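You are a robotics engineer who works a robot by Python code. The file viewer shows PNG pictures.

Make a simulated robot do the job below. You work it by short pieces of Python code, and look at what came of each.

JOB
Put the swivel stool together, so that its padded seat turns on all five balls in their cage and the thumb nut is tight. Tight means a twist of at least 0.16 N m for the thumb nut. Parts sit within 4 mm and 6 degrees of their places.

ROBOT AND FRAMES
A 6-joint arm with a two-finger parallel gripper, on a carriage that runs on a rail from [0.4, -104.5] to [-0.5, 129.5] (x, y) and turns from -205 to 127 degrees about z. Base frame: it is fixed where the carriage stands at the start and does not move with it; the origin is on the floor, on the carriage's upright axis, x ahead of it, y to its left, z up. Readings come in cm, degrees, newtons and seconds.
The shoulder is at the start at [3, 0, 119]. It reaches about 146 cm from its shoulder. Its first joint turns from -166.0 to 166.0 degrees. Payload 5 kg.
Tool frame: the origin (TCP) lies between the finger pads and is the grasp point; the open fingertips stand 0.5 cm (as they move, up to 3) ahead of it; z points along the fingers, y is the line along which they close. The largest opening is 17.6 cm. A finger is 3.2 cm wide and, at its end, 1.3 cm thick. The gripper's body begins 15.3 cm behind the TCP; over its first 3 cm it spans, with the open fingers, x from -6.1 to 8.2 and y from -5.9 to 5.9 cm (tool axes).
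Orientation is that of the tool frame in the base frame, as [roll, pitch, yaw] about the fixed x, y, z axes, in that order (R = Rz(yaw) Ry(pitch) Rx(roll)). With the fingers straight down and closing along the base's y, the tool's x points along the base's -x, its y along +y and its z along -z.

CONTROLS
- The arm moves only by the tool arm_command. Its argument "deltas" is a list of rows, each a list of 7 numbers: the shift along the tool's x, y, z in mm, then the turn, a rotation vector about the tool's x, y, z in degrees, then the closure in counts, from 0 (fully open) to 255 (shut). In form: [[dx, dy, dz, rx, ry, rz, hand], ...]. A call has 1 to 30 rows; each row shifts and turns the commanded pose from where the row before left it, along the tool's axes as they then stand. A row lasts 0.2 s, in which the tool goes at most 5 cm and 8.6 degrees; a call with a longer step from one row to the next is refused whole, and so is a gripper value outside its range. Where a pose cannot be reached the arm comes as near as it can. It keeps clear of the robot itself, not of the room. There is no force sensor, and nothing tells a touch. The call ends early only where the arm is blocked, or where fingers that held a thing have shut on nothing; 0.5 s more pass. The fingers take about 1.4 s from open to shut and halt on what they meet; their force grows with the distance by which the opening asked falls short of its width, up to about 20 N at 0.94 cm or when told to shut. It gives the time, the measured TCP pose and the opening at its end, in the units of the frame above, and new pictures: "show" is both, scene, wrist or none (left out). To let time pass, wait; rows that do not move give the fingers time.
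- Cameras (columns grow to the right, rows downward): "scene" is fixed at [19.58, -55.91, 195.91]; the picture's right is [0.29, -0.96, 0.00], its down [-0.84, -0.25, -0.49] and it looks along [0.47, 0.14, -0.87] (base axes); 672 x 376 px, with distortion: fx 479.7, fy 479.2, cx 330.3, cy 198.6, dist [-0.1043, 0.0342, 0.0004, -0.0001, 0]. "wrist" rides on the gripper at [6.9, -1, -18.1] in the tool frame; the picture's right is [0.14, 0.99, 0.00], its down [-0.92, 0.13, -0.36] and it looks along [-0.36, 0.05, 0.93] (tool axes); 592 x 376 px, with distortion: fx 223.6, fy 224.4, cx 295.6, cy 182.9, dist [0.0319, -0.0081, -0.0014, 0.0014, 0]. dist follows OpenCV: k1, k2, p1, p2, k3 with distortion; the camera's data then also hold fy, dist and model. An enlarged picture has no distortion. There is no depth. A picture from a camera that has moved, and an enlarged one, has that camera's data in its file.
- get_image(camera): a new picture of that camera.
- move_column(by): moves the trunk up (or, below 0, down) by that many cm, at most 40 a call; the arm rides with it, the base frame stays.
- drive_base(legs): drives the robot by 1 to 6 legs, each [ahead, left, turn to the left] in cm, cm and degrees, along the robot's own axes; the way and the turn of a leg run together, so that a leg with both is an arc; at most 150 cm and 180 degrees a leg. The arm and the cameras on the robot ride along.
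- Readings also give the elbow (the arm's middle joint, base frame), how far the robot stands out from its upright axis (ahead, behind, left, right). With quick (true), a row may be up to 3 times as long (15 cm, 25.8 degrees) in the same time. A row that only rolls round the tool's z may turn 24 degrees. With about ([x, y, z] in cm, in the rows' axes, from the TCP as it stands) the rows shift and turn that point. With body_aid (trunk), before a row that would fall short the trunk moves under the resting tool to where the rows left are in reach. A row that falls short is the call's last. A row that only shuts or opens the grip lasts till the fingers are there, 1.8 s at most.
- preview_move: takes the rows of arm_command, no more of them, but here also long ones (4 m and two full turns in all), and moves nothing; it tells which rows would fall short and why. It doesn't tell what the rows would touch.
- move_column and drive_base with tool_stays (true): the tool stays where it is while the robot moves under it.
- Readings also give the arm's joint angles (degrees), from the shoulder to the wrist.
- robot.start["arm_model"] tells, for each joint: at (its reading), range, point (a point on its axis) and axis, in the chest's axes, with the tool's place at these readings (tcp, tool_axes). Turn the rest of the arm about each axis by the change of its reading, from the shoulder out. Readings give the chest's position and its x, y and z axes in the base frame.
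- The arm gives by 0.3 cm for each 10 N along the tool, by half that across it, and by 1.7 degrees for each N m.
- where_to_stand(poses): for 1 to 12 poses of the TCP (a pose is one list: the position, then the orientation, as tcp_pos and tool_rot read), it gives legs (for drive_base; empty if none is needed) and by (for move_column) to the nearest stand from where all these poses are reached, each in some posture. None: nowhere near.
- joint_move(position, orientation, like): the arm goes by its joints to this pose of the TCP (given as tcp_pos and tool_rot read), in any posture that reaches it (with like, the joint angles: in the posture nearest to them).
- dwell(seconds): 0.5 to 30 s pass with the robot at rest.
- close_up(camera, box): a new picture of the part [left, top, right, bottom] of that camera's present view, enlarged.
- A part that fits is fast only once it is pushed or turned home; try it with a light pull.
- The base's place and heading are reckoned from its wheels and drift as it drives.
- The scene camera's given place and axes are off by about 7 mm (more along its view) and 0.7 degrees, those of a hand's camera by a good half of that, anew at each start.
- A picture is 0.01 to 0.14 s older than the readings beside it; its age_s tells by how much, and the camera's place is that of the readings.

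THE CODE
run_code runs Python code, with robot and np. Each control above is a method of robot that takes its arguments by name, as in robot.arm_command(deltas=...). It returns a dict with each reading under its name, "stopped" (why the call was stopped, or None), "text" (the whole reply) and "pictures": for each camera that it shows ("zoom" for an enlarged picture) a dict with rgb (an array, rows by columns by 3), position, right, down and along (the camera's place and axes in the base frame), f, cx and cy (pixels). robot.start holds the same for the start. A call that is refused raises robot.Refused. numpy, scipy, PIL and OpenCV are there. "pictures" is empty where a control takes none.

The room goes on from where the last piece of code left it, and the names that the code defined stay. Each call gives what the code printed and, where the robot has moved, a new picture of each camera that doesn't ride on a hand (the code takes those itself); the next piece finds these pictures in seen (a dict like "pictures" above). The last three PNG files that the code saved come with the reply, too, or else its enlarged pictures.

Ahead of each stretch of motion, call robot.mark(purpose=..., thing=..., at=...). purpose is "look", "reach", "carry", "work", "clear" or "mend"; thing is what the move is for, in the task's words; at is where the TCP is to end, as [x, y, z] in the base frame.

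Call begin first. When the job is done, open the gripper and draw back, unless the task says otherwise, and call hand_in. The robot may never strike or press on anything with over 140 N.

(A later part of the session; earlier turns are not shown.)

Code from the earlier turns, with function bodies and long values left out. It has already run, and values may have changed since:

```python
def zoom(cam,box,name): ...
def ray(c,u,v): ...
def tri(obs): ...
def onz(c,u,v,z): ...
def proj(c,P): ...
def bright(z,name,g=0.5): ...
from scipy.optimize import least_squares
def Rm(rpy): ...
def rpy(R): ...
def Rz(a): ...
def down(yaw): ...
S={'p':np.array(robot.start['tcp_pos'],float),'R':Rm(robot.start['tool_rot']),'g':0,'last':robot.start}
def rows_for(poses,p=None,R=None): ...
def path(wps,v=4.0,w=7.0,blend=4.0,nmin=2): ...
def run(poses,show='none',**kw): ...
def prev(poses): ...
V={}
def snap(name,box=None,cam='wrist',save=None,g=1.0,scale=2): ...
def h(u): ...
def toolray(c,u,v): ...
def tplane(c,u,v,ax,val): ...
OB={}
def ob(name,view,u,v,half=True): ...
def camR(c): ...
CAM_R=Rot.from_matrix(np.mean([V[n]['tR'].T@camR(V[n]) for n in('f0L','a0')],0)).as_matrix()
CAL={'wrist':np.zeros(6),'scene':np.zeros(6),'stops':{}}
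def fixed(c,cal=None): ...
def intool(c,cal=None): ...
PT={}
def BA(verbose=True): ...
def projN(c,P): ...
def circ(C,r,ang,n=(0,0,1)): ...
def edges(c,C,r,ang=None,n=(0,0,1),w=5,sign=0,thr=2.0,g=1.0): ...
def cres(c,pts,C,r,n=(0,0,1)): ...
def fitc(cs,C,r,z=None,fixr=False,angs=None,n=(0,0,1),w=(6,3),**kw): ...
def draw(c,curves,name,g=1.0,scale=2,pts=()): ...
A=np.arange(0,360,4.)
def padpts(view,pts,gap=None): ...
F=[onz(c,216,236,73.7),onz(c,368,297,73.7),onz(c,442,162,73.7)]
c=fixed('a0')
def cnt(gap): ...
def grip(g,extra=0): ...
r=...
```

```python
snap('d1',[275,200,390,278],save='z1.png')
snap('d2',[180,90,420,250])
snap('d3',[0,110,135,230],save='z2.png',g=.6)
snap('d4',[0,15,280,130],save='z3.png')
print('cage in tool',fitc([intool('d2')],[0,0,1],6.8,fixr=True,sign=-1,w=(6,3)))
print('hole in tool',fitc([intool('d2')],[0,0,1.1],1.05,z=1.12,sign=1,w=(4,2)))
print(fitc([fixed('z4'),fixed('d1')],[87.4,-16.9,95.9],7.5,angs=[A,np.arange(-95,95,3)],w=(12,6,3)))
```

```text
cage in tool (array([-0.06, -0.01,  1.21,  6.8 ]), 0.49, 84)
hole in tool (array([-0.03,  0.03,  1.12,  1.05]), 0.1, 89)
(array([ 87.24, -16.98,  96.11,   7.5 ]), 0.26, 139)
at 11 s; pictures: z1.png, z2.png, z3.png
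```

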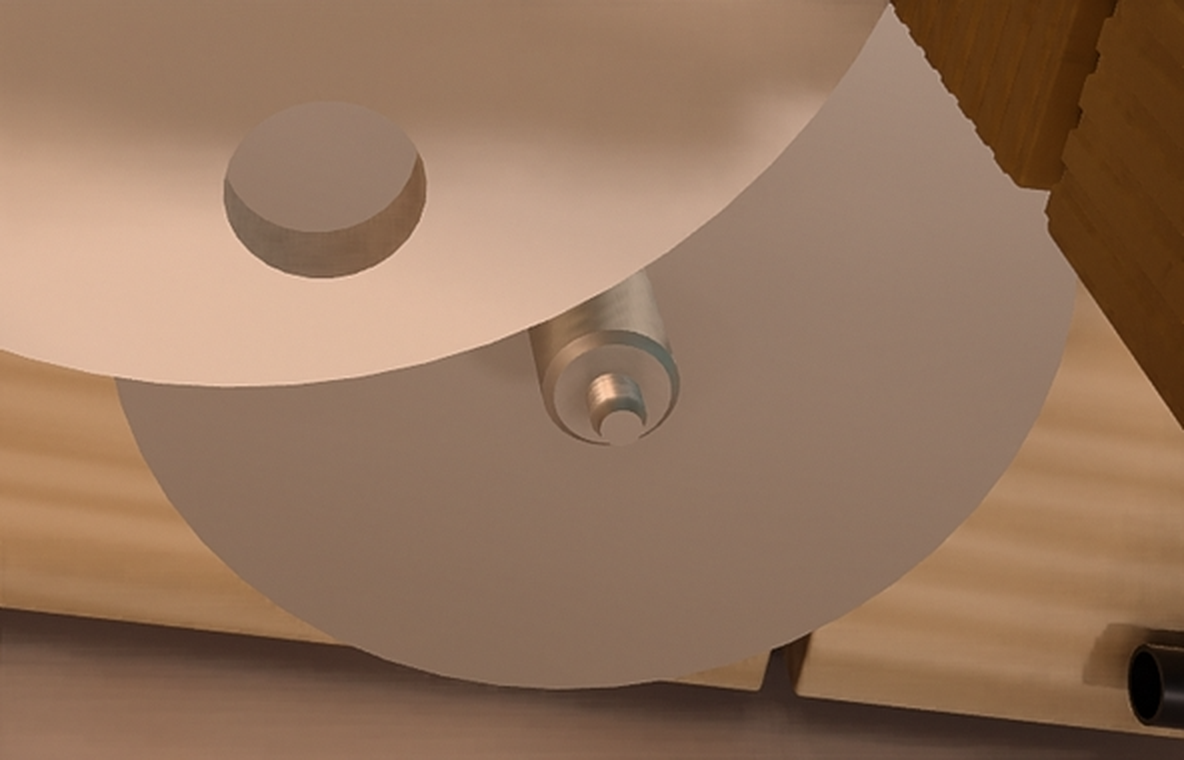

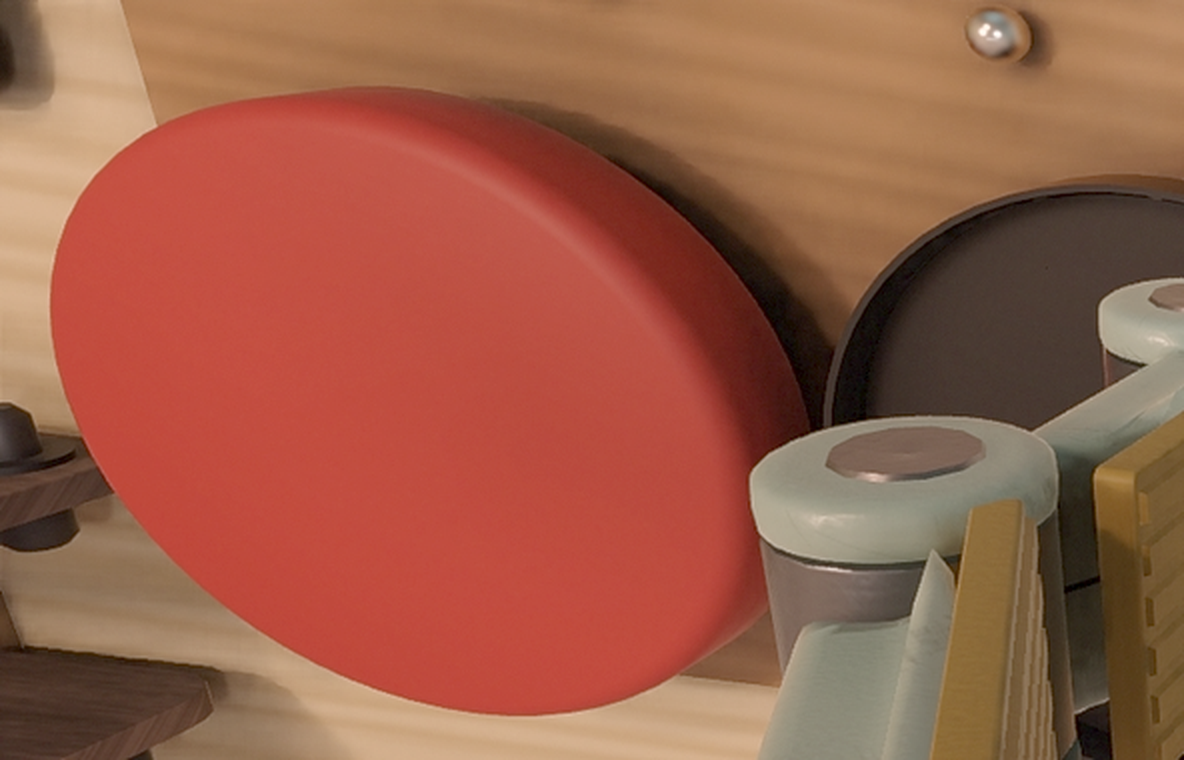

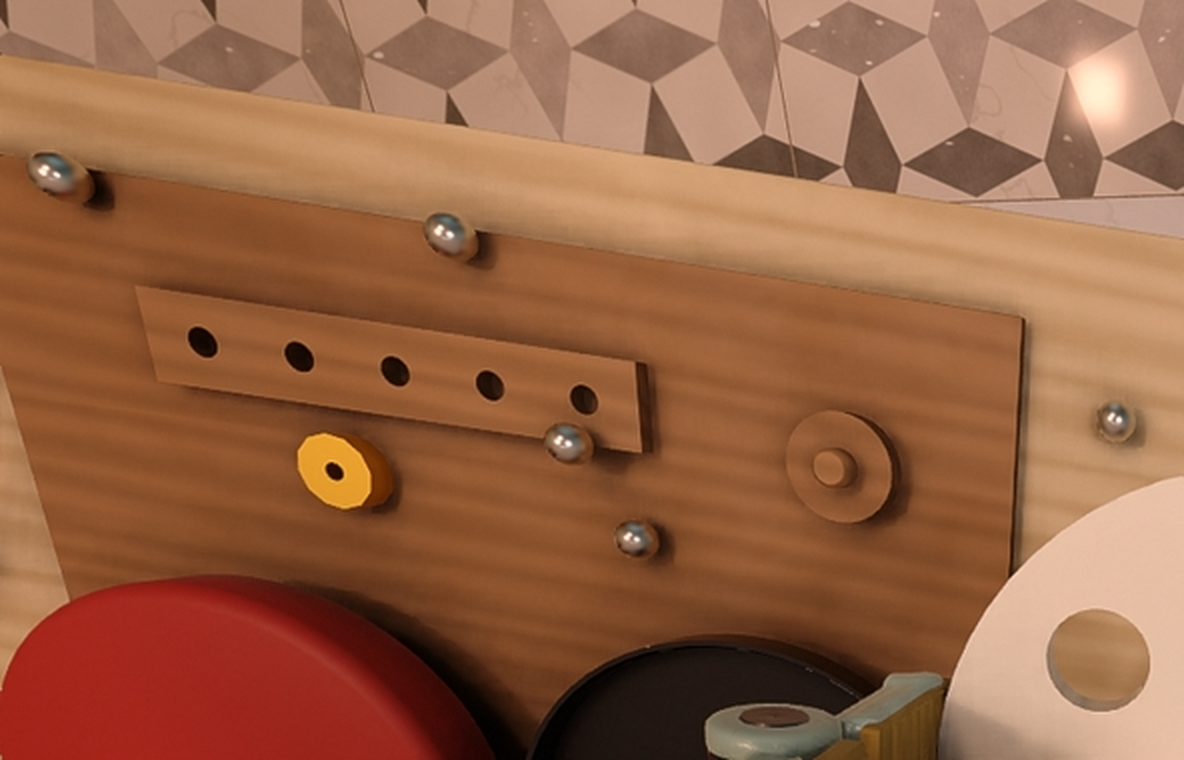

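```python
for k,(u,v) in dict(ballA=(1116,423),ballB=(636,539),ballC=(569,443),ballD=(451,237),ballE=(61,178),r5=(202.5,342),r4=(299,356.5),r2=(489.5,385),r1=(584,399),rc2=(641,452),rc4=(135,286),nut=(334,471),peg=(829,469)).items(): ob(k,'d4',u,v)
ob('stud','d1',621.5,428); ob('stud','z4',329,130.3,False)
BA()
print(fitc([fixed('z4'),fixed('d1')],[87.4,-16.9,95.9],7.5,angs=[A,np.arange(-95,95,3)],w=(12,6,3)))
print(fitc([fixed('d1')],[87.3,-16.9,96.1],7.5,fixr=True,angs=[np.arange(-95,95,3)],w=(12,6,3)))
st=PT['stud']
for n,f in(('d1','z1.png'),('z4','z2.png')):
    draw(fixed(n),[circ([*st[:2],96.1],7.5,A),circ(st,.3,A[::4]),circ(st-[0,0,1.05],.83,A[::3]),circ(st-[0,0,1.25],1.0,A[::3]),circ([*st[:2],96.1],1.0,A[::3])],f)
c=fixed('d4')
for z in(75.2,75.4,75.6,75.9): print(z,onz(c,h(839),h(467),z))
```

```text
cost 24.20598718963315 wrist [ 0.01  0.06 -0.24 -0.01 -0.23 -0.15] scene [ 0.83 -0.05  1.01 -0.22  0.12  0.31] pad [ 0.55 -3.57  1.56]
0 [ 0.01  0.   -0.01 -0.01  0.04  0.02]
1 [-0.02  0.01  0.07 -0.06  0.03 -0.01]
2 [-0.   -0.02 -0.01  0.02 -0.01  0.03]
4 [ 0.02  0.01 -0.03  0.01 -0.11 -0.07]
ballA [ 68.77 -31.87  74.57]
ballB [ 77.4  -54.69  75.51]
ballC [ 73.3  -56.86  76.53]
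ballD [ 65.34 -61.78  75.51]
ballE [ 65.43 -78.39  75.49]
peg [ 72.69 -44.61  77.01]
h1 [ 76.97 -43.22  76.79]
h2 [ 75.31 -48.25  76.81]
h3 [ 70.03 -48.23  76.81]
h4 [ 68.41 -43.21  76.78]
h5 [ 72.69 -40.09  76.76]
corner2 [ 64.89 -84.49  74.56]
nut [ 76.22 -68.59  75.9 ]
r1 [ 71.34 -56.6   75.54]
rc2 [ 73.31 -54.09  75.61]
r5 [ 71.33 -73.78  75.59]
r4 [ 71.32 -69.47  75.59]
r2 [ 71.34 -60.89  75.56]
rc4 [ 69.35 -76.21  75.6 ]
ppeg [ 93.09 -48.59  77.2 ]
corner3 [104.67 -36.72  74.63]
stud [ 87.29 -17.01  99.12]
(array([ 87.2 , -17.05,  96.15,   7.49]), 0.34, 138)
(array([ 87.19, -17.06,  96.14,   7.5 ]), 0.12, 54)
75.2 [ 72.67 -44.9   75.2 ]
75.4 [ 72.65 -44.82  75.4 ]
75.6 [ 72.64 -44.74  75.6 ]
75.9 [ 72.62 -44.62  75.9 ]
at 11 s; pictures: z1.png, z2.png
```

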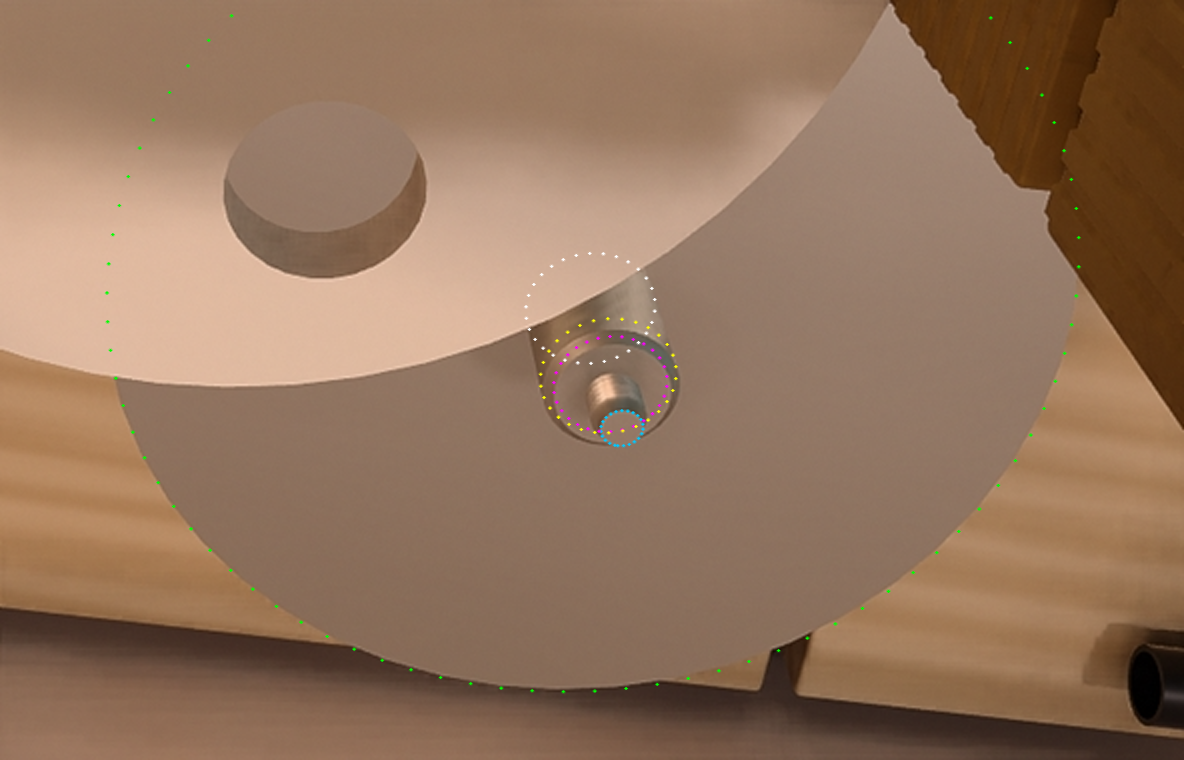

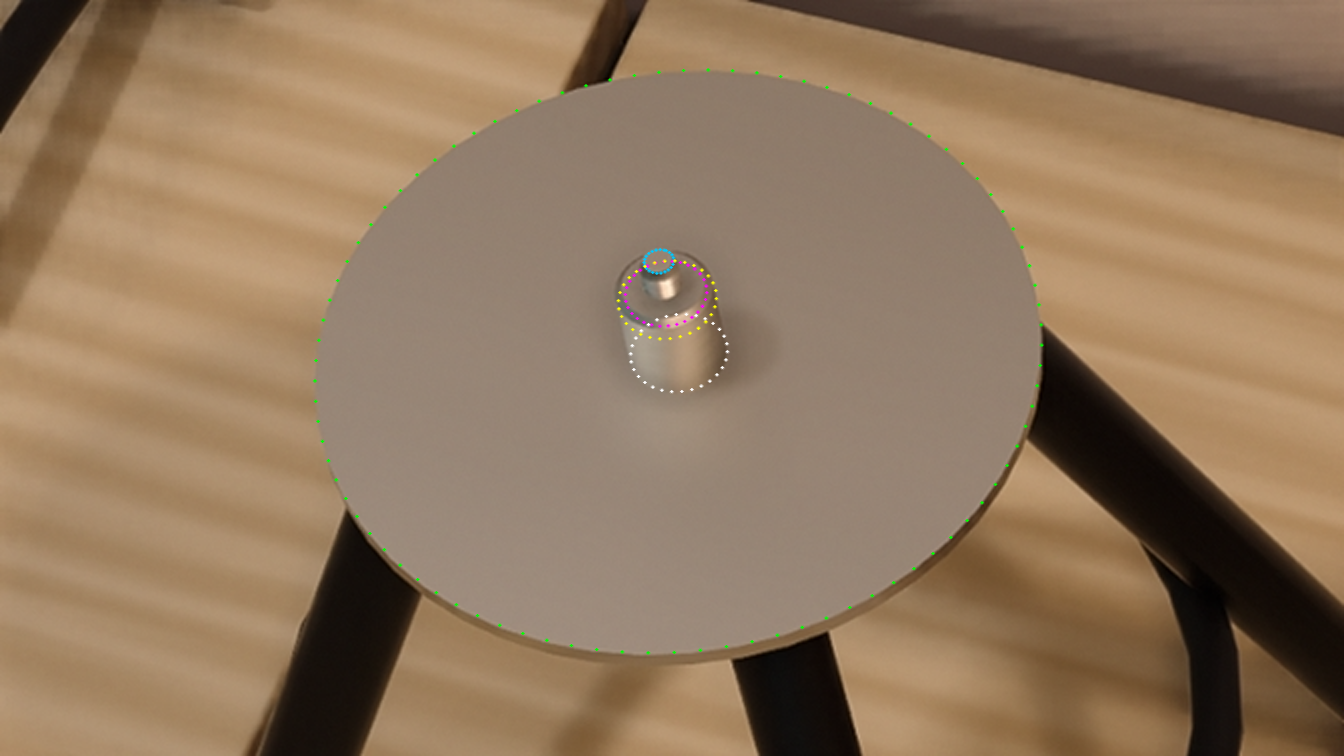

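```python
AX=np.array([87.25,-17.03])
g=S['g']
robot.mark(purpose='carry',thing='ball cage',at=[87.22,-17.05,98.15])
r=run(path([([87.22,-17.05,105],down(0),g),([87.22,-17.05,100.7],down(0),g)],v=2.5,blend=2.5))
snap('e0',[180,90,420,250],save='z1.png')
snap('e1',[250,146,350,210],save='z2.png')
snap('e2',[222,95,292,155],cam='scene',save='z3.png')
```

```text
t 13.5 tcp [87.25, -17.09, 100.71] rot [179.7, 0.0, 179.9] gap 13.47 g 77 err [ 0.03 -0.04  0.01] [ 0.3 -0.  -0.1] q [11.6, 44.1, 0.0, 88.6, 0.3, 47.5, -11.8] stopped None
at 14 s; pictures: scene, z1.png, z2.png, z3.png
```

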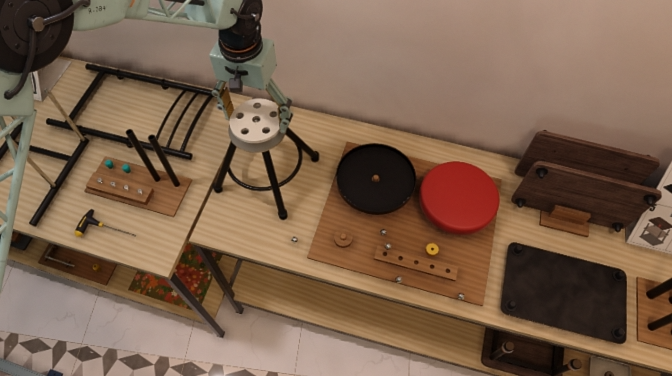

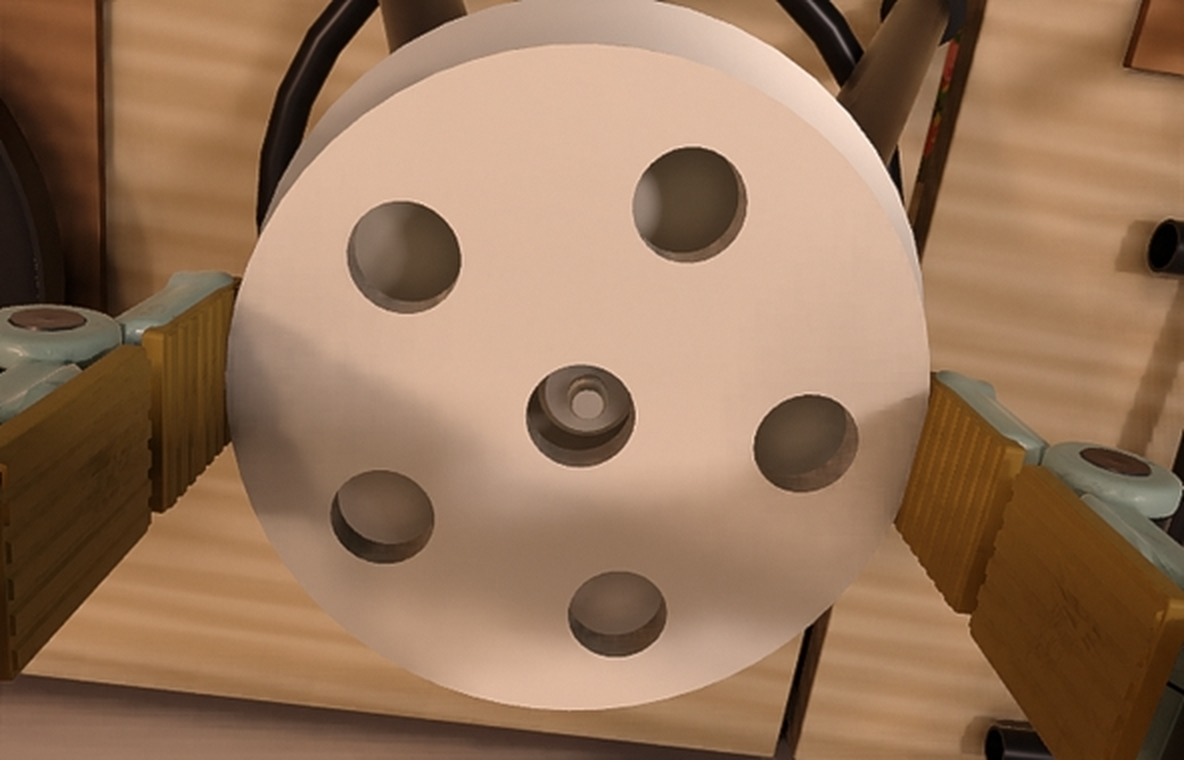

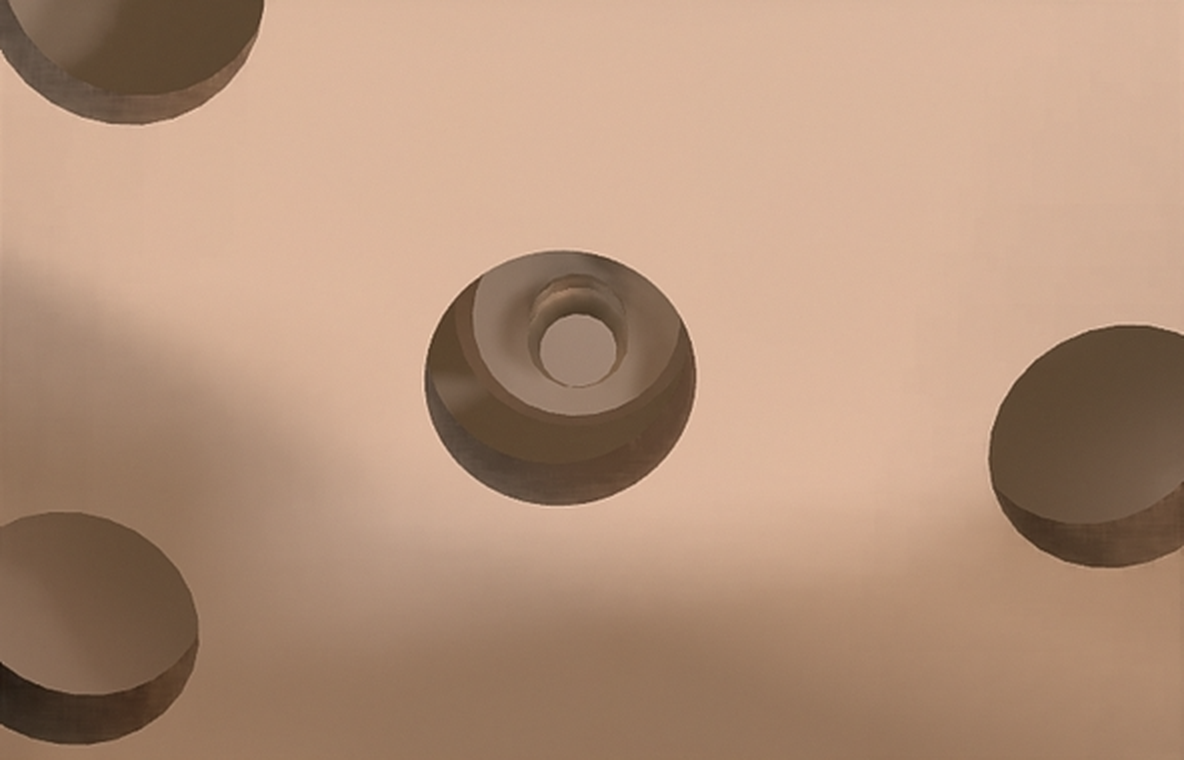

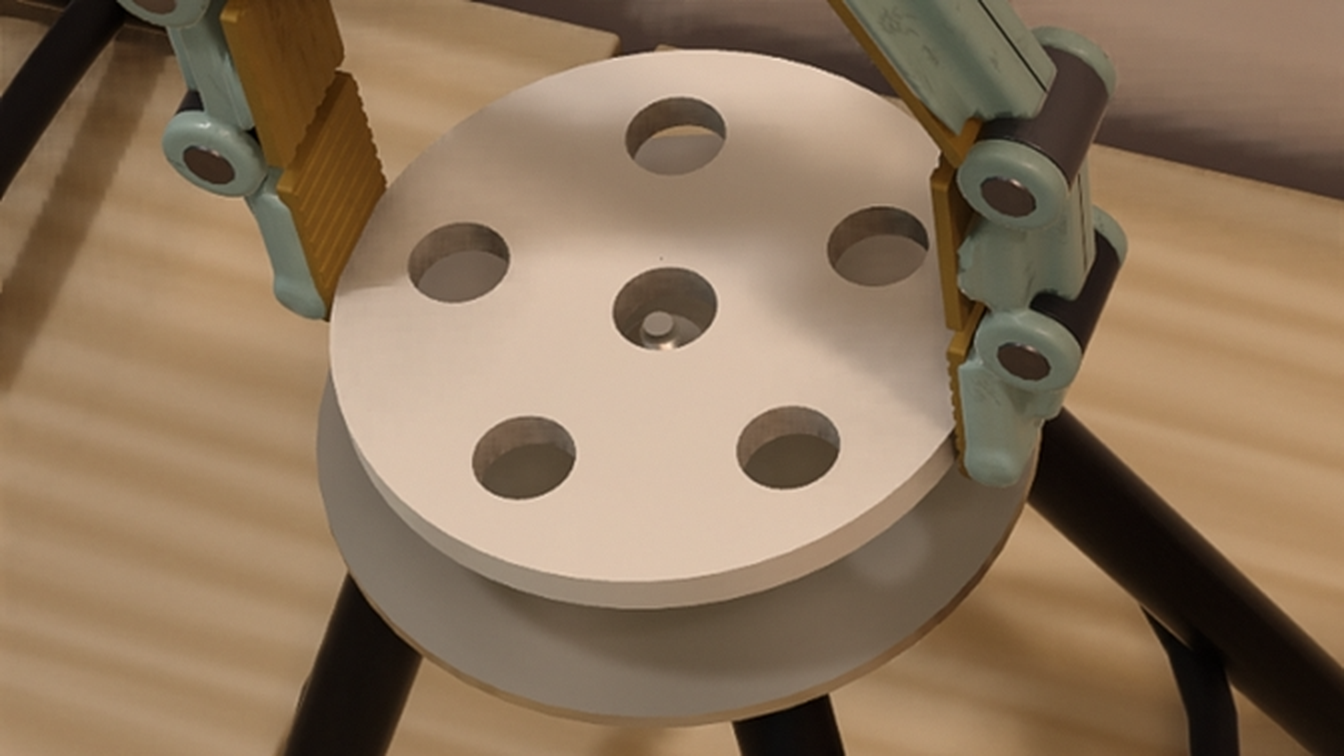

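```python
ob('stud','e1',578,350); ob('stud','e2',657,323.5)
ob('ch_e','e1',560.5,378); ob('ch_e','e2',665,308.5)
for k,a,b in[('e_h1',(617.5,614),(675.5,135.5)),('e_h2',(382.5,516.5),(878,246.5)),('e_h3',(404.5,257),(788.5,447)),('e_h4',(689.5,205),(524,457.5)),('e_h5',(806,443),(459,262))]:
    ob(k,'e0',*a);ob(k,'e2',*b)
BA(False); print(PT['stud'],PT['ch_e'],CAL['stops'])
print([PT['e_h%d'%i] for i in range(1,6)])
print('hole in tool',fitc([intool('e1')],[0,0,1.1],1.05,z=1.12,sign=1,w=(4,2)))
for z in(1.5,1.6,1.7): print(onz(intool('e1'),h(578),h(350),z))
padpts('e0',[(240,282,-1),(158,333,-1),(163,510,-1),(930,374,1),(895,523,1),(1008,450,1),(958,611,1)],13.55)
```

```text
cost 26.60504278265482 wrist [ 0.01  0.06 -0.24  0.01 -0.24 -0.16] scene [ 0.71 -0.09  1.09 -0.25  0.18  0.29] pad [ 0.55 -3.57  1.56]
[ 87.22 -17.03  99.14] [ 87.35 -17.16  99.5 ] {0: array([ 0.01,  0.01, -0.  , -0.02,  0.04,  0.02]), 1: array([-0.02,  0.  ,  0.08, -0.04,  0.02, -0.01]), 2: array([-0.01, -0.04, -0.02,  0.04, -0.02,  0.03]), 4: array([ 0.01, -0.01, -0.01,  0.03, -0.1 , -0.07]), 5: array([ 0.01,  0.04, -0.01, -0.03,  0.01, -0.  ])}
[array([ 91.59, -15.78,  99.52]), array([ 89.99, -20.79,  99.6 ]), array([ 84.71, -20.79,  99.61]), array([ 83.07, -15.78,  99.47]), array([ 87.31, -12.69,  99.45])]
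hole in tool (array([-0.03,  0.04,  1.12,  1.06]), 0.28, 90)
[0.11 0.16 1.5 ]
[0.08 0.17 1.6 ]
[0.04 0.17 1.7 ]
[ 1.52 -6.78  1.82]
[ 1.69 -6.78 -2.46]
[-1.43 -6.78 -2.23]
[1.58 6.78 1.84]
[-1.56  6.78  1.54]
[ 1.59  6.78 -2.26]
[-1.42  6.78 -2.25]
at 14 s; pictures: none, as the robot has not moved
```

```python
g=S['g']; R=down(0)
r=run([([87.09,-16.93,z],R,g) for z in(100.55,100.3,100.0,99.6,99.1,98.7,98.4,98.22)])
snap('f0',[180,90,420,250],save='z1.png')
snap('f2',[222,95,292,155],cam='scene',save='z3.png')
print('cage in tool',fitc([intool('f0')],[0,0,1.1],6.8,fixr=True,sign=-1,w=(4,2)))
```

```text
t 15.4 tcp [87.07, -16.95, 98.56] rot [179.8, 0.1, 179.9] gap 13.47 g 77 err [-0.02 -0.02  0.34] [ 0.2 -0.1 -0.1] q [11.5, 45.1, 0.0, 89.5, 0.2, 45.4, -11.7] stopped None
cage in tool (array([-0.1 , -0.06,  1.31,  6.8 ]), 0.41, 71)
at 15 s; pictures: scene, z1.png, z3.png
```

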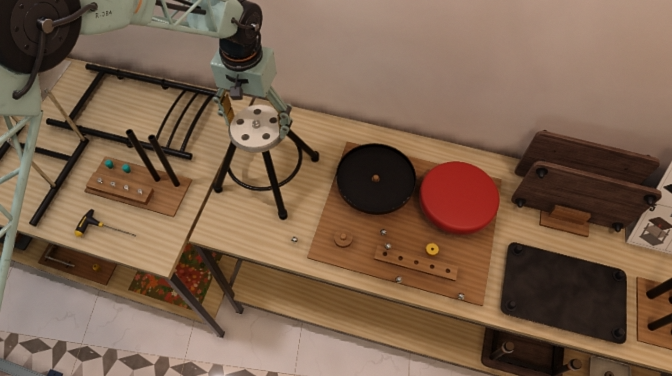

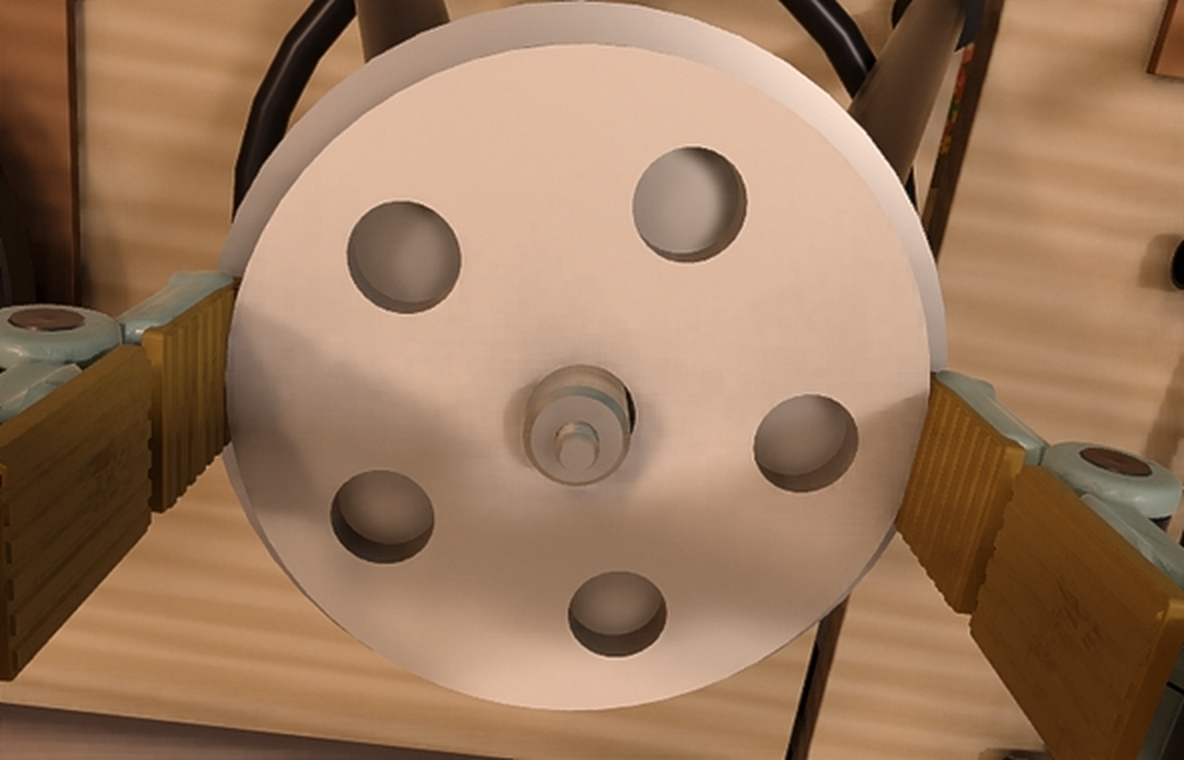

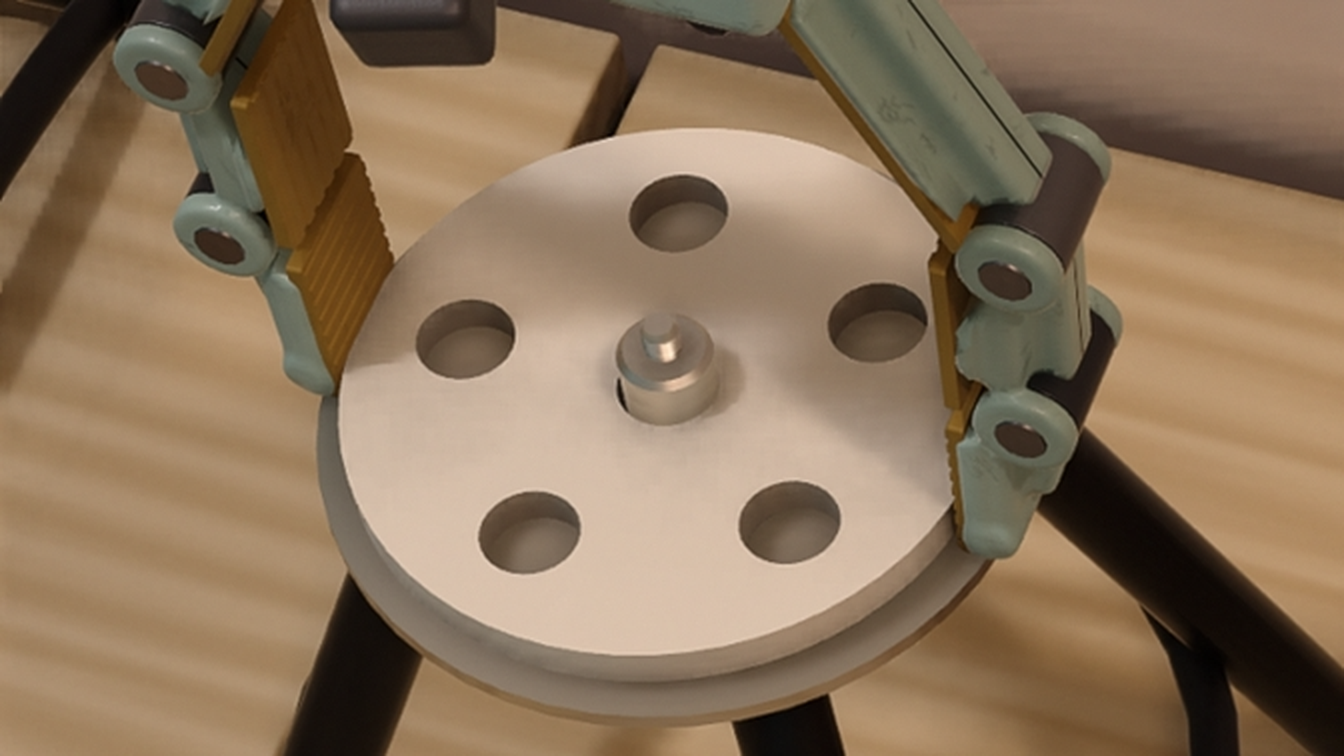

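```python
robot.mark(purpose='clear',thing='ball cage',at=[87.1,-16.95,98.6])
r=run([([87.09,-16.93,98.5],R,cnt(14.2)),([87.09,-16.93,98.6],R,cnt(15.2))])
snap('g0',[180,90,420,250],save='z1.png')
snap('g2',[222,95,292,155],cam='scene',save='z3.png')
for n in('e2','f2','g2'): print(n,fitc([fixed(n)],[87.2,-17,99.5 if n=='e2' else 97.3],6.8,fixr=True,sign=-1,w=(8,3)))
```

```text
t 16.2 tcp [87.06, -16.95, 98.61] rot [179.8, 0.1, 179.9] gap 15.17 g 35 err [-0.03 -0.02  0.01] [ 0.2 -0.1 -0.1] q [11.5, 45.0, 0.0, 89.6, 0.2, 45.5, -11.6] stopped None
e2 (array([ 88.12, -16.59,  98.32,   6.8 ]), 0.46, 61)
f2 (array([ 87.81, -16.47,  96.15,   6.8 ]), 0.48, 63)
g2 (array([ 87.21, -16.94,  96.96,   6.8 ]), 0.2, 77)
at 16 s; pictures: scene, z1.png, z3.png
```

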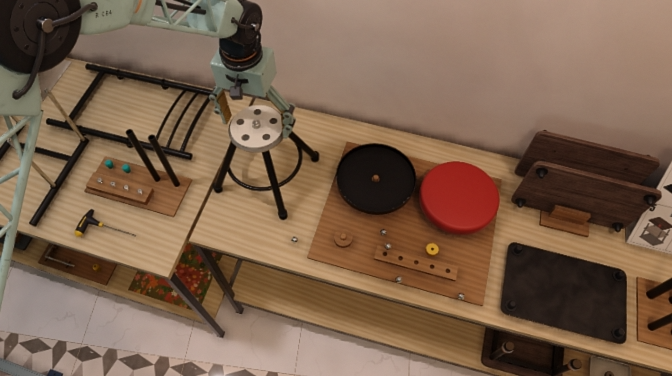

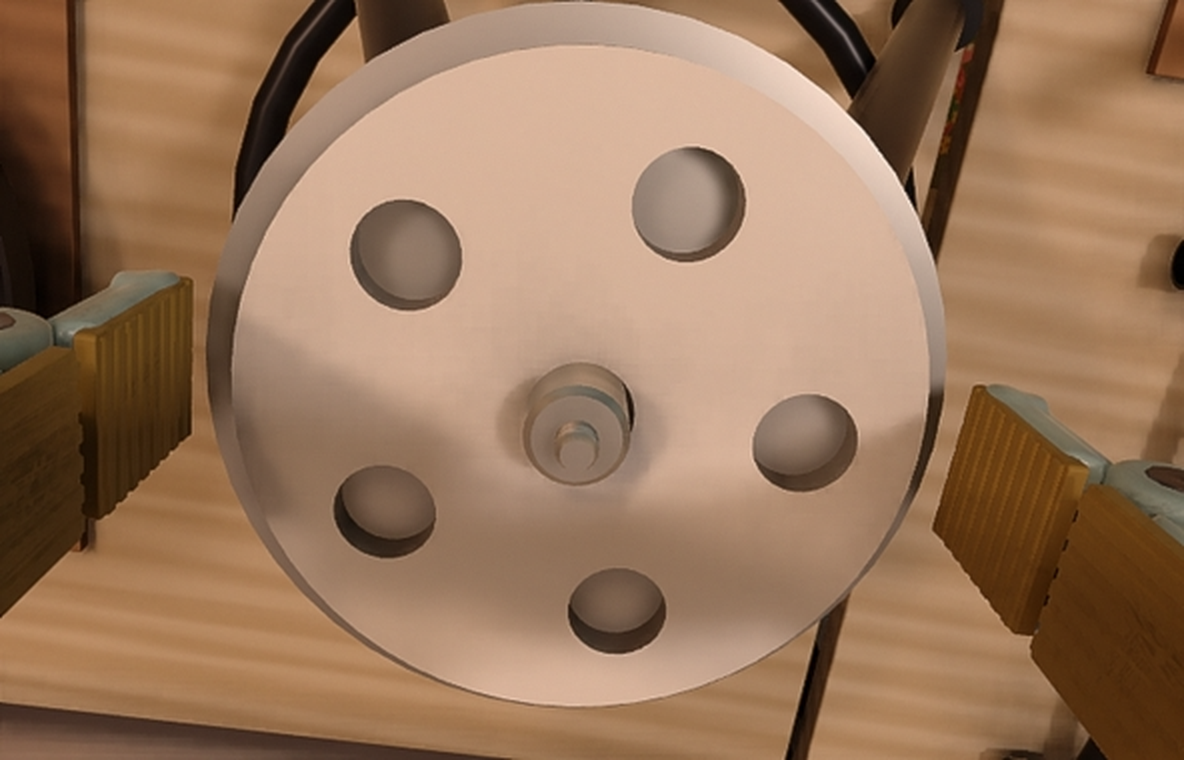

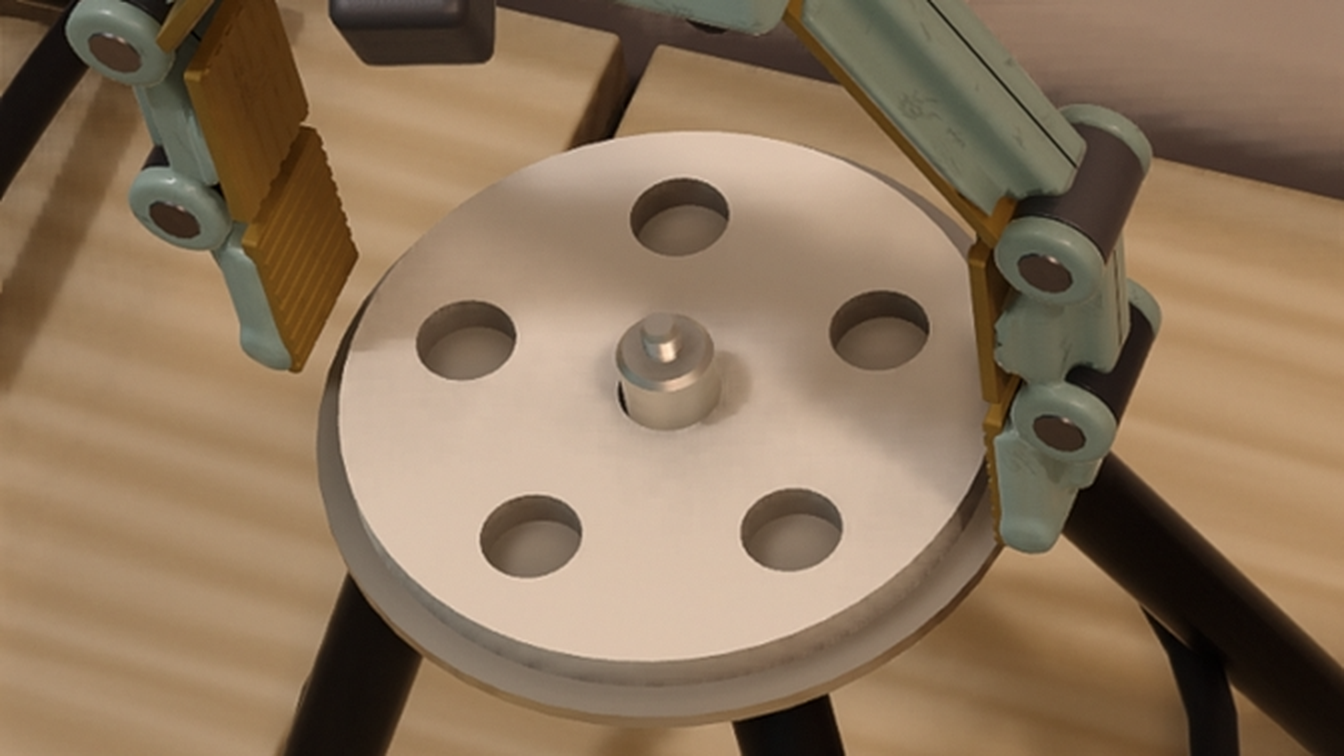

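```python
for k,a,b in[('g_h1',(617,611),(679.5,217)),('g_h2',(385,511),(880,330)),('g_h3',(406,255),(791.5,529.5)),('g_h4',(688.5,204),(531,536)),('g_h5',(805,442.5),(466,340))]:
    ob(k,'g0',*a);ob(k,'g2',*b)
snap('g1',[250,146,350,210],save='z1.png')
BA(False); print(PT['stud'],CAL['stops'])
print([PT['g_h%d'%i] for i in range(1,6)])
print('cage',fitc([fixed('g0')],[87.2,-17,97.2],6.8,fixr=True,w=(6,2)))
print('cage',fitc([fixed('g0'),fixed('g2')],[87.2,-17,97.2],6.8,w=(6,2)))
print('plate',fitc([fixed('g0'),fixed('z4'),fixed('d1')],[87.2,-17,96.2],7.5,angs=[np.arange(80,280,3),A,np.arange(-95,95,3)],w=(4,2)))
print('cage tool',fitc([intool('g0')],[0,0,1.3],6.8,fixr=True,w=(6,2)))
print('plate tool',fitc([intool('g0')],[0,0,2.2],7.5,fixr=True,angs=[np.arange(-110,110,3)],w=(6,2)))
def ballfit(c,P,r=0.95,w=(4,2),angs=None,fixr=False):
    P=np.array(P,float); d=P-c['position']; D=np.linalg.norm(d); x=np.r_[P,r]
    for ww in w:
        d=x[:3]-c['position']; n=d/np.linalg.norm(d)
        e=edges(c,x[:3],x[3],angs,n,ww)
        dd=np.c_[(e[:,0]-c['cx'])/c['f'],(e[:,1]-c['cy'])/c['f'],np.ones(len(e))]@camR(c).T; dd/=np.linalg.norm(dd,axis=1)[:,None]
        a=np.cross(n,[0,1,0]);a/=np.linalg.norm(a);b=np.cross(n,a)
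        f=lambda y:(np.linalg.norm(np.cross(dd,n*D+y[0]*a+y[1]*b),axis=1)-y[2])*c['f']/D
        s=least_squares(f,[0,0,x[3]],loss='cauchy',f_scale=.5); x=np.r_[c['position']+n*D+s.x[0]*a+s.x[1]*b,s.x[2]]
    return x,round(float(np.median(abs(s.fun))),2),len(e)
for n,k in(('b5','ballD'),('a2','ballD'),('a2','ballE'),('a1','ballC'),('b7','ballA')): print(k,ballfit(fixed(n),PT[k]),PT[k])
```

```text
cost 33.261707744266836 wrist [ 0.    0.06 -0.24 -0.01 -0.22 -0.16] scene [ 0.88  0.08  0.97 -0.16  0.09  0.29] pad [ 0.55 -3.57  1.56]
[ 87.25 -17.    99.18] {0: array([ 0.01,  0.  , -0.01, -0.01,  0.03,  0.02]), 1: array([-0.02,  0.01,  0.07, -0.06,  0.03, -0.01]), 2: array([ 0.01, -0.01, -0.01,  0.02,  0.  ,  0.03]), 4: array([ 0.03,  0.01, -0.04,  0.01, -0.09, -0.07]), 5: array([ 0.03,  0.07, -0.03, -0.05,  0.03, -0.01]), 7: array([-0.14, -0.12,  0.04,  0.06, -0.05,  0.  ])}
[array([ 91.56, -15.49,  96.98]), array([ 89.88, -20.58,  97.06]), array([ 84.55, -20.59,  97.08]), array([ 82.89, -15.55,  97.07]), array([ 87.2 , -12.4 ,  97.03])]
cage (array([ 87.17, -16.94,  97.2 ,   6.8 ]), 0.15, 88)
cage (array([ 87.2 , -16.94,  97.1 ,   6.83]), 0.32, 172)
plate (array([ 87.14, -17.03,  96.23,   7.49]), 0.34, 196)
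cage tool (array([-0.07,  0.02,  1.41,  6.8 ]), 0.15, 88)
plate tool (array([-0.06, -0.06,  2.33,  7.5 ]), 0.11, 66)
ballD (array([ 65.36, -61.76,  75.49,   0.94]), 0.13, 81) [ 65.35 -61.78  75.51]
ballD (array([ 65.41, -61.73,  75.5 ,   0.9 ]), 0.25, 67) [ 65.35 -61.78  75.51]
ballE (array([ 65.48, -78.36,  75.46,   0.91]), 0.17, 71) [ 65.45 -78.38  75.48]
ballC (array([ 73.33, -56.87,  76.54,   0.94]), 0.14, 78) [ 73.31 -56.85  76.52]
ballA (array([ 68.78, -31.82,  74.59,   0.95]), 0.13, 88) [ 68.77 -31.86  74.56]
at 16 s; pictures: z1.png
```

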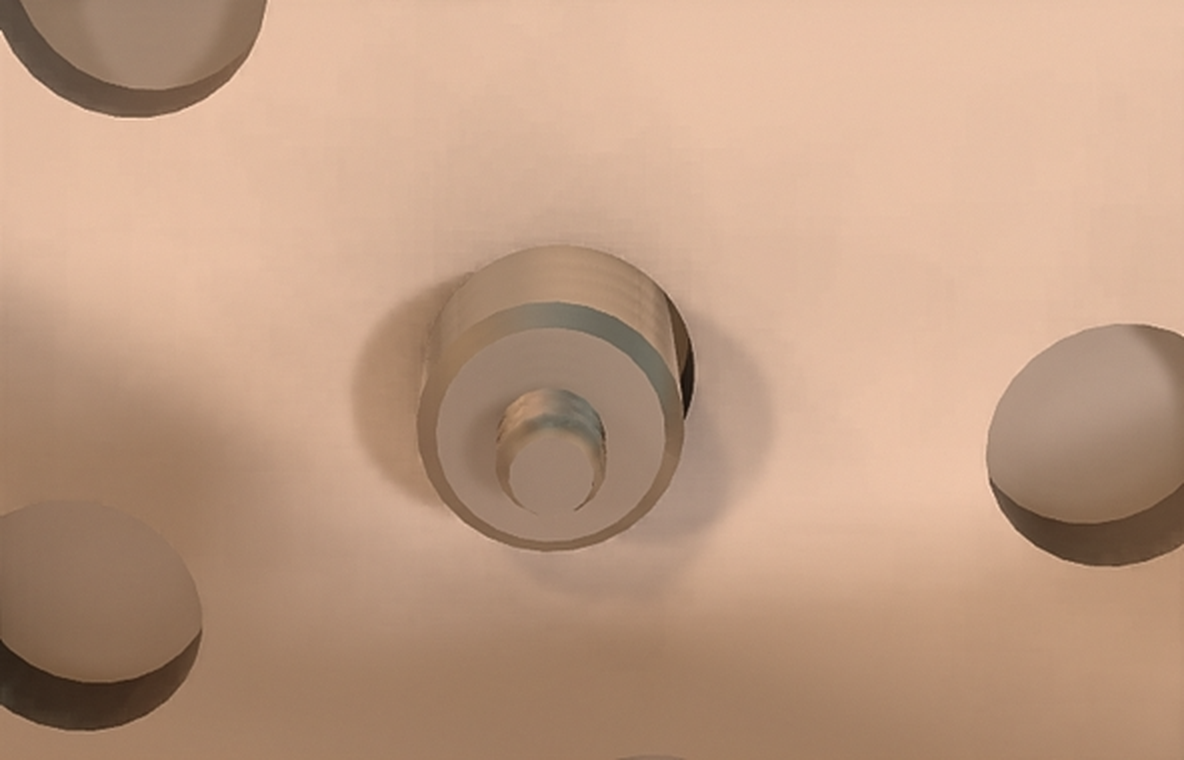

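```python
HO={}
for k,a in[(1,(617,611)),(2,(385,511)),(3,(406,255)),(4,(688.5,204)),(5,(805,442.5))]:
    c=intool('g0'); q=onz(c,h(a[0]),h(a[1]),1.41); x,_,_=fitc([c],q,1.03,z=1.41,sign=1,w=(3,2)); HO[k]=S['p']+S['R']@x[:3]; print(k,HO[k],x[3])
B=PT['ballA'].copy(); G=B+[0,0,2.55]
robot.mark(purpose='reach',thing='ball',at=list(map(float,G)))
go=cnt(4.2)
r=run(path([([87.09,-16.93,105],R,cnt(14)),([B[0]+1,B[1]+.5,104],R,cnt(7)),([B[0],B[1],84],R,go),(G,R,go)],v=3.5,blend=5))
snap('h0',save='w.png'); snap('h1',[240,135,360,212],save='z1.png')
```

```text
1 [ 91.43 -15.51  97.19] 1.0360805452649338
2 [ 89.82 -20.54  97.19] 1.0401617748118743
3 [ 84.53 -20.55  97.19] 1.0399835433080524
4 [ 82.88 -15.51  97.19] 1.0398025632101646
5 [ 87.15 -12.4   97.19] 1.0370479846518799
t 20.3 tcp [68.76, -31.83, 77.14] rot [-179.9, -0.3, -179.8] gap 4.17 g 194 err [-0.01  0.03  0.03] [-0.1  0.3  0.2] q [25.8, 53.5, 0.0, 109.3, -0.6, 17.5, -25.4] stopped None
at 20 s; pictures: scene, w.png, z1.png
```

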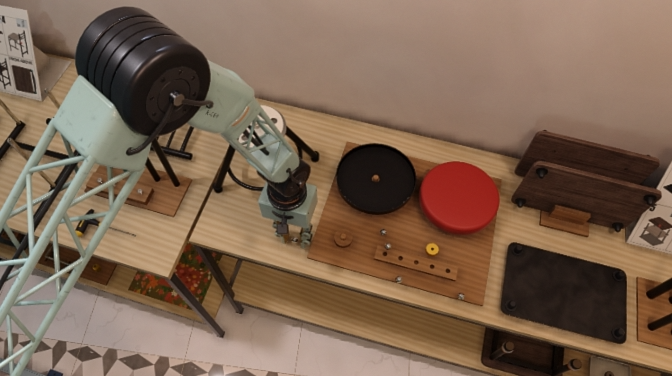

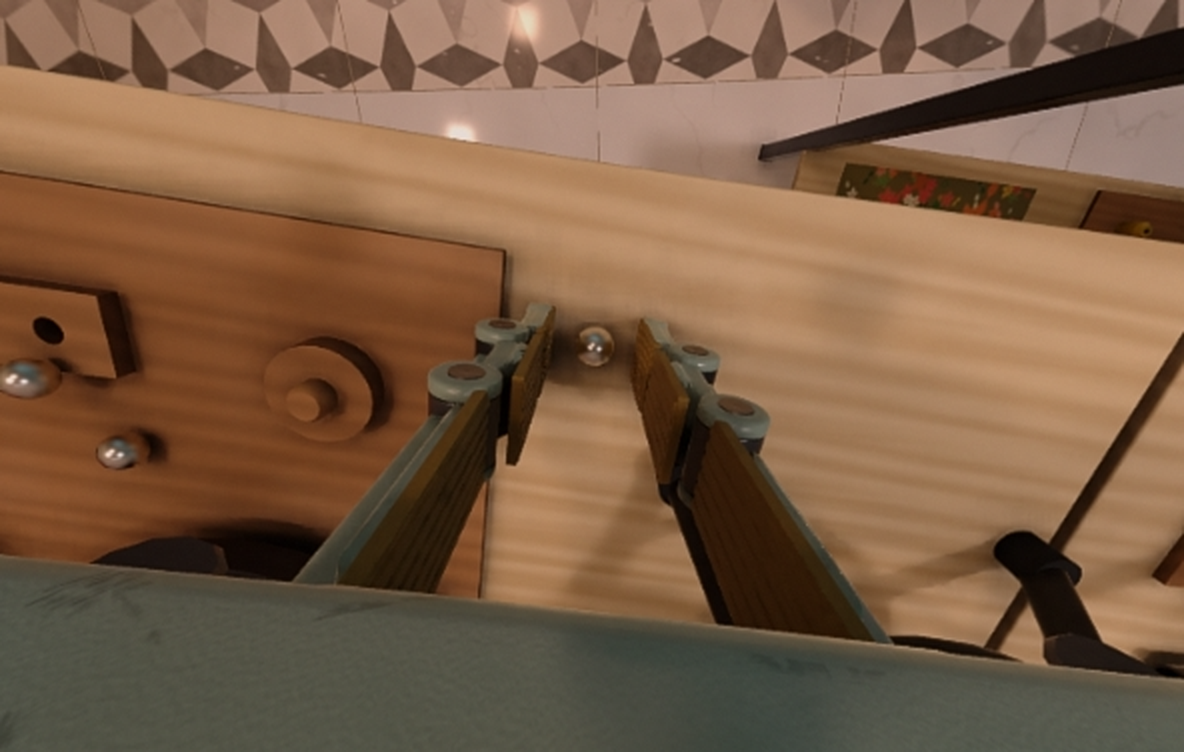

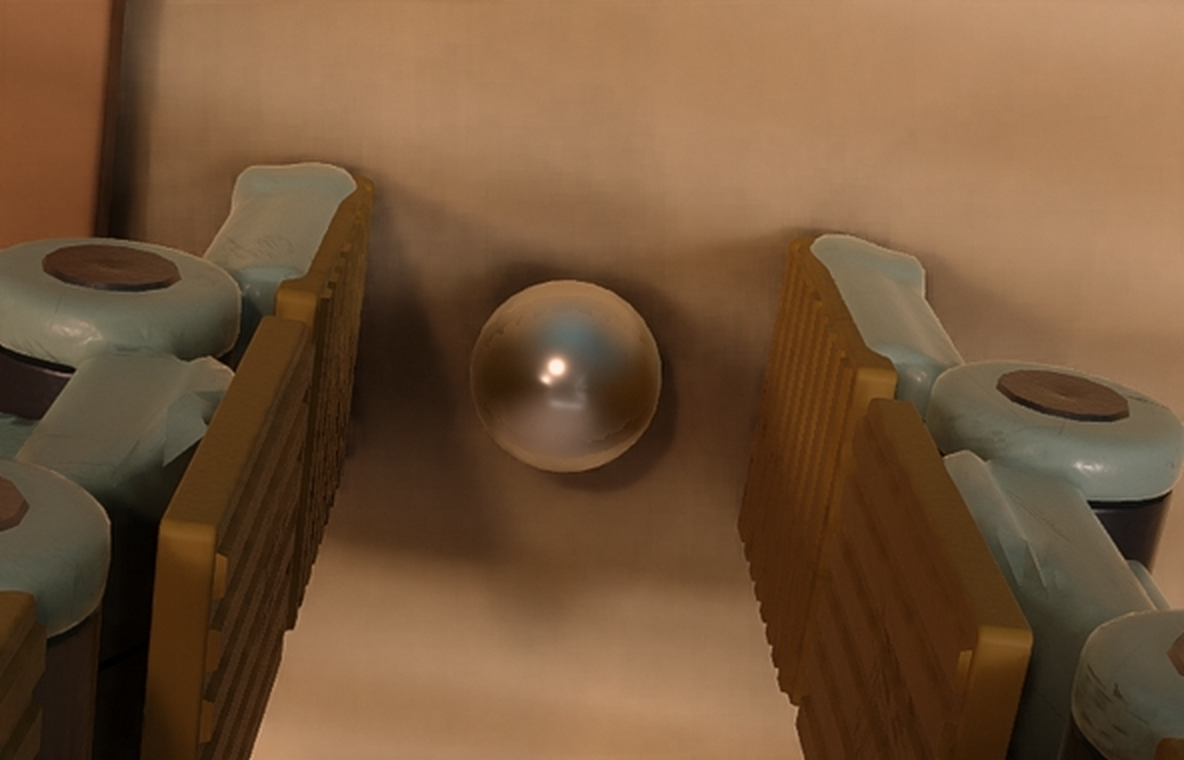

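```python
def ballin(view,P=(0,0,2.55),angs=None):
    c=intool(view); x,m,n=ballfit(c,P,w=(8,3,2),angs=angs)
    return c['position']+(x[:3]-c['position'])*0.95/x[3],x,m,n
print(ballin('h1'))
c=intool('h1')
for u,v,x in[(374,182,1.56),(790,240,1.56),(738,523,-1.56),(317,290,1.56),(860,368,1.56)]:
    o,d=ray(c,h(u),h(v)); print(o+d*(x-o[0])/d[0])
snap('h2',[0,160,200,295],save='z1.png',g=.55)
```

```text
(array([-0.  ,  0.03,  2.46]), array([-0.03,  0.04,  2.54,  0.95]), 0.06, 85)
[ 1.56 -2.09  2.94]
[1.56 2.06 2.92]
[-1.56  2.08  3.06]
[ 1.56 -2.26 -0.89]
[ 1.56  2.26 -1.01]
at 20 s; pictures: z1.png
```

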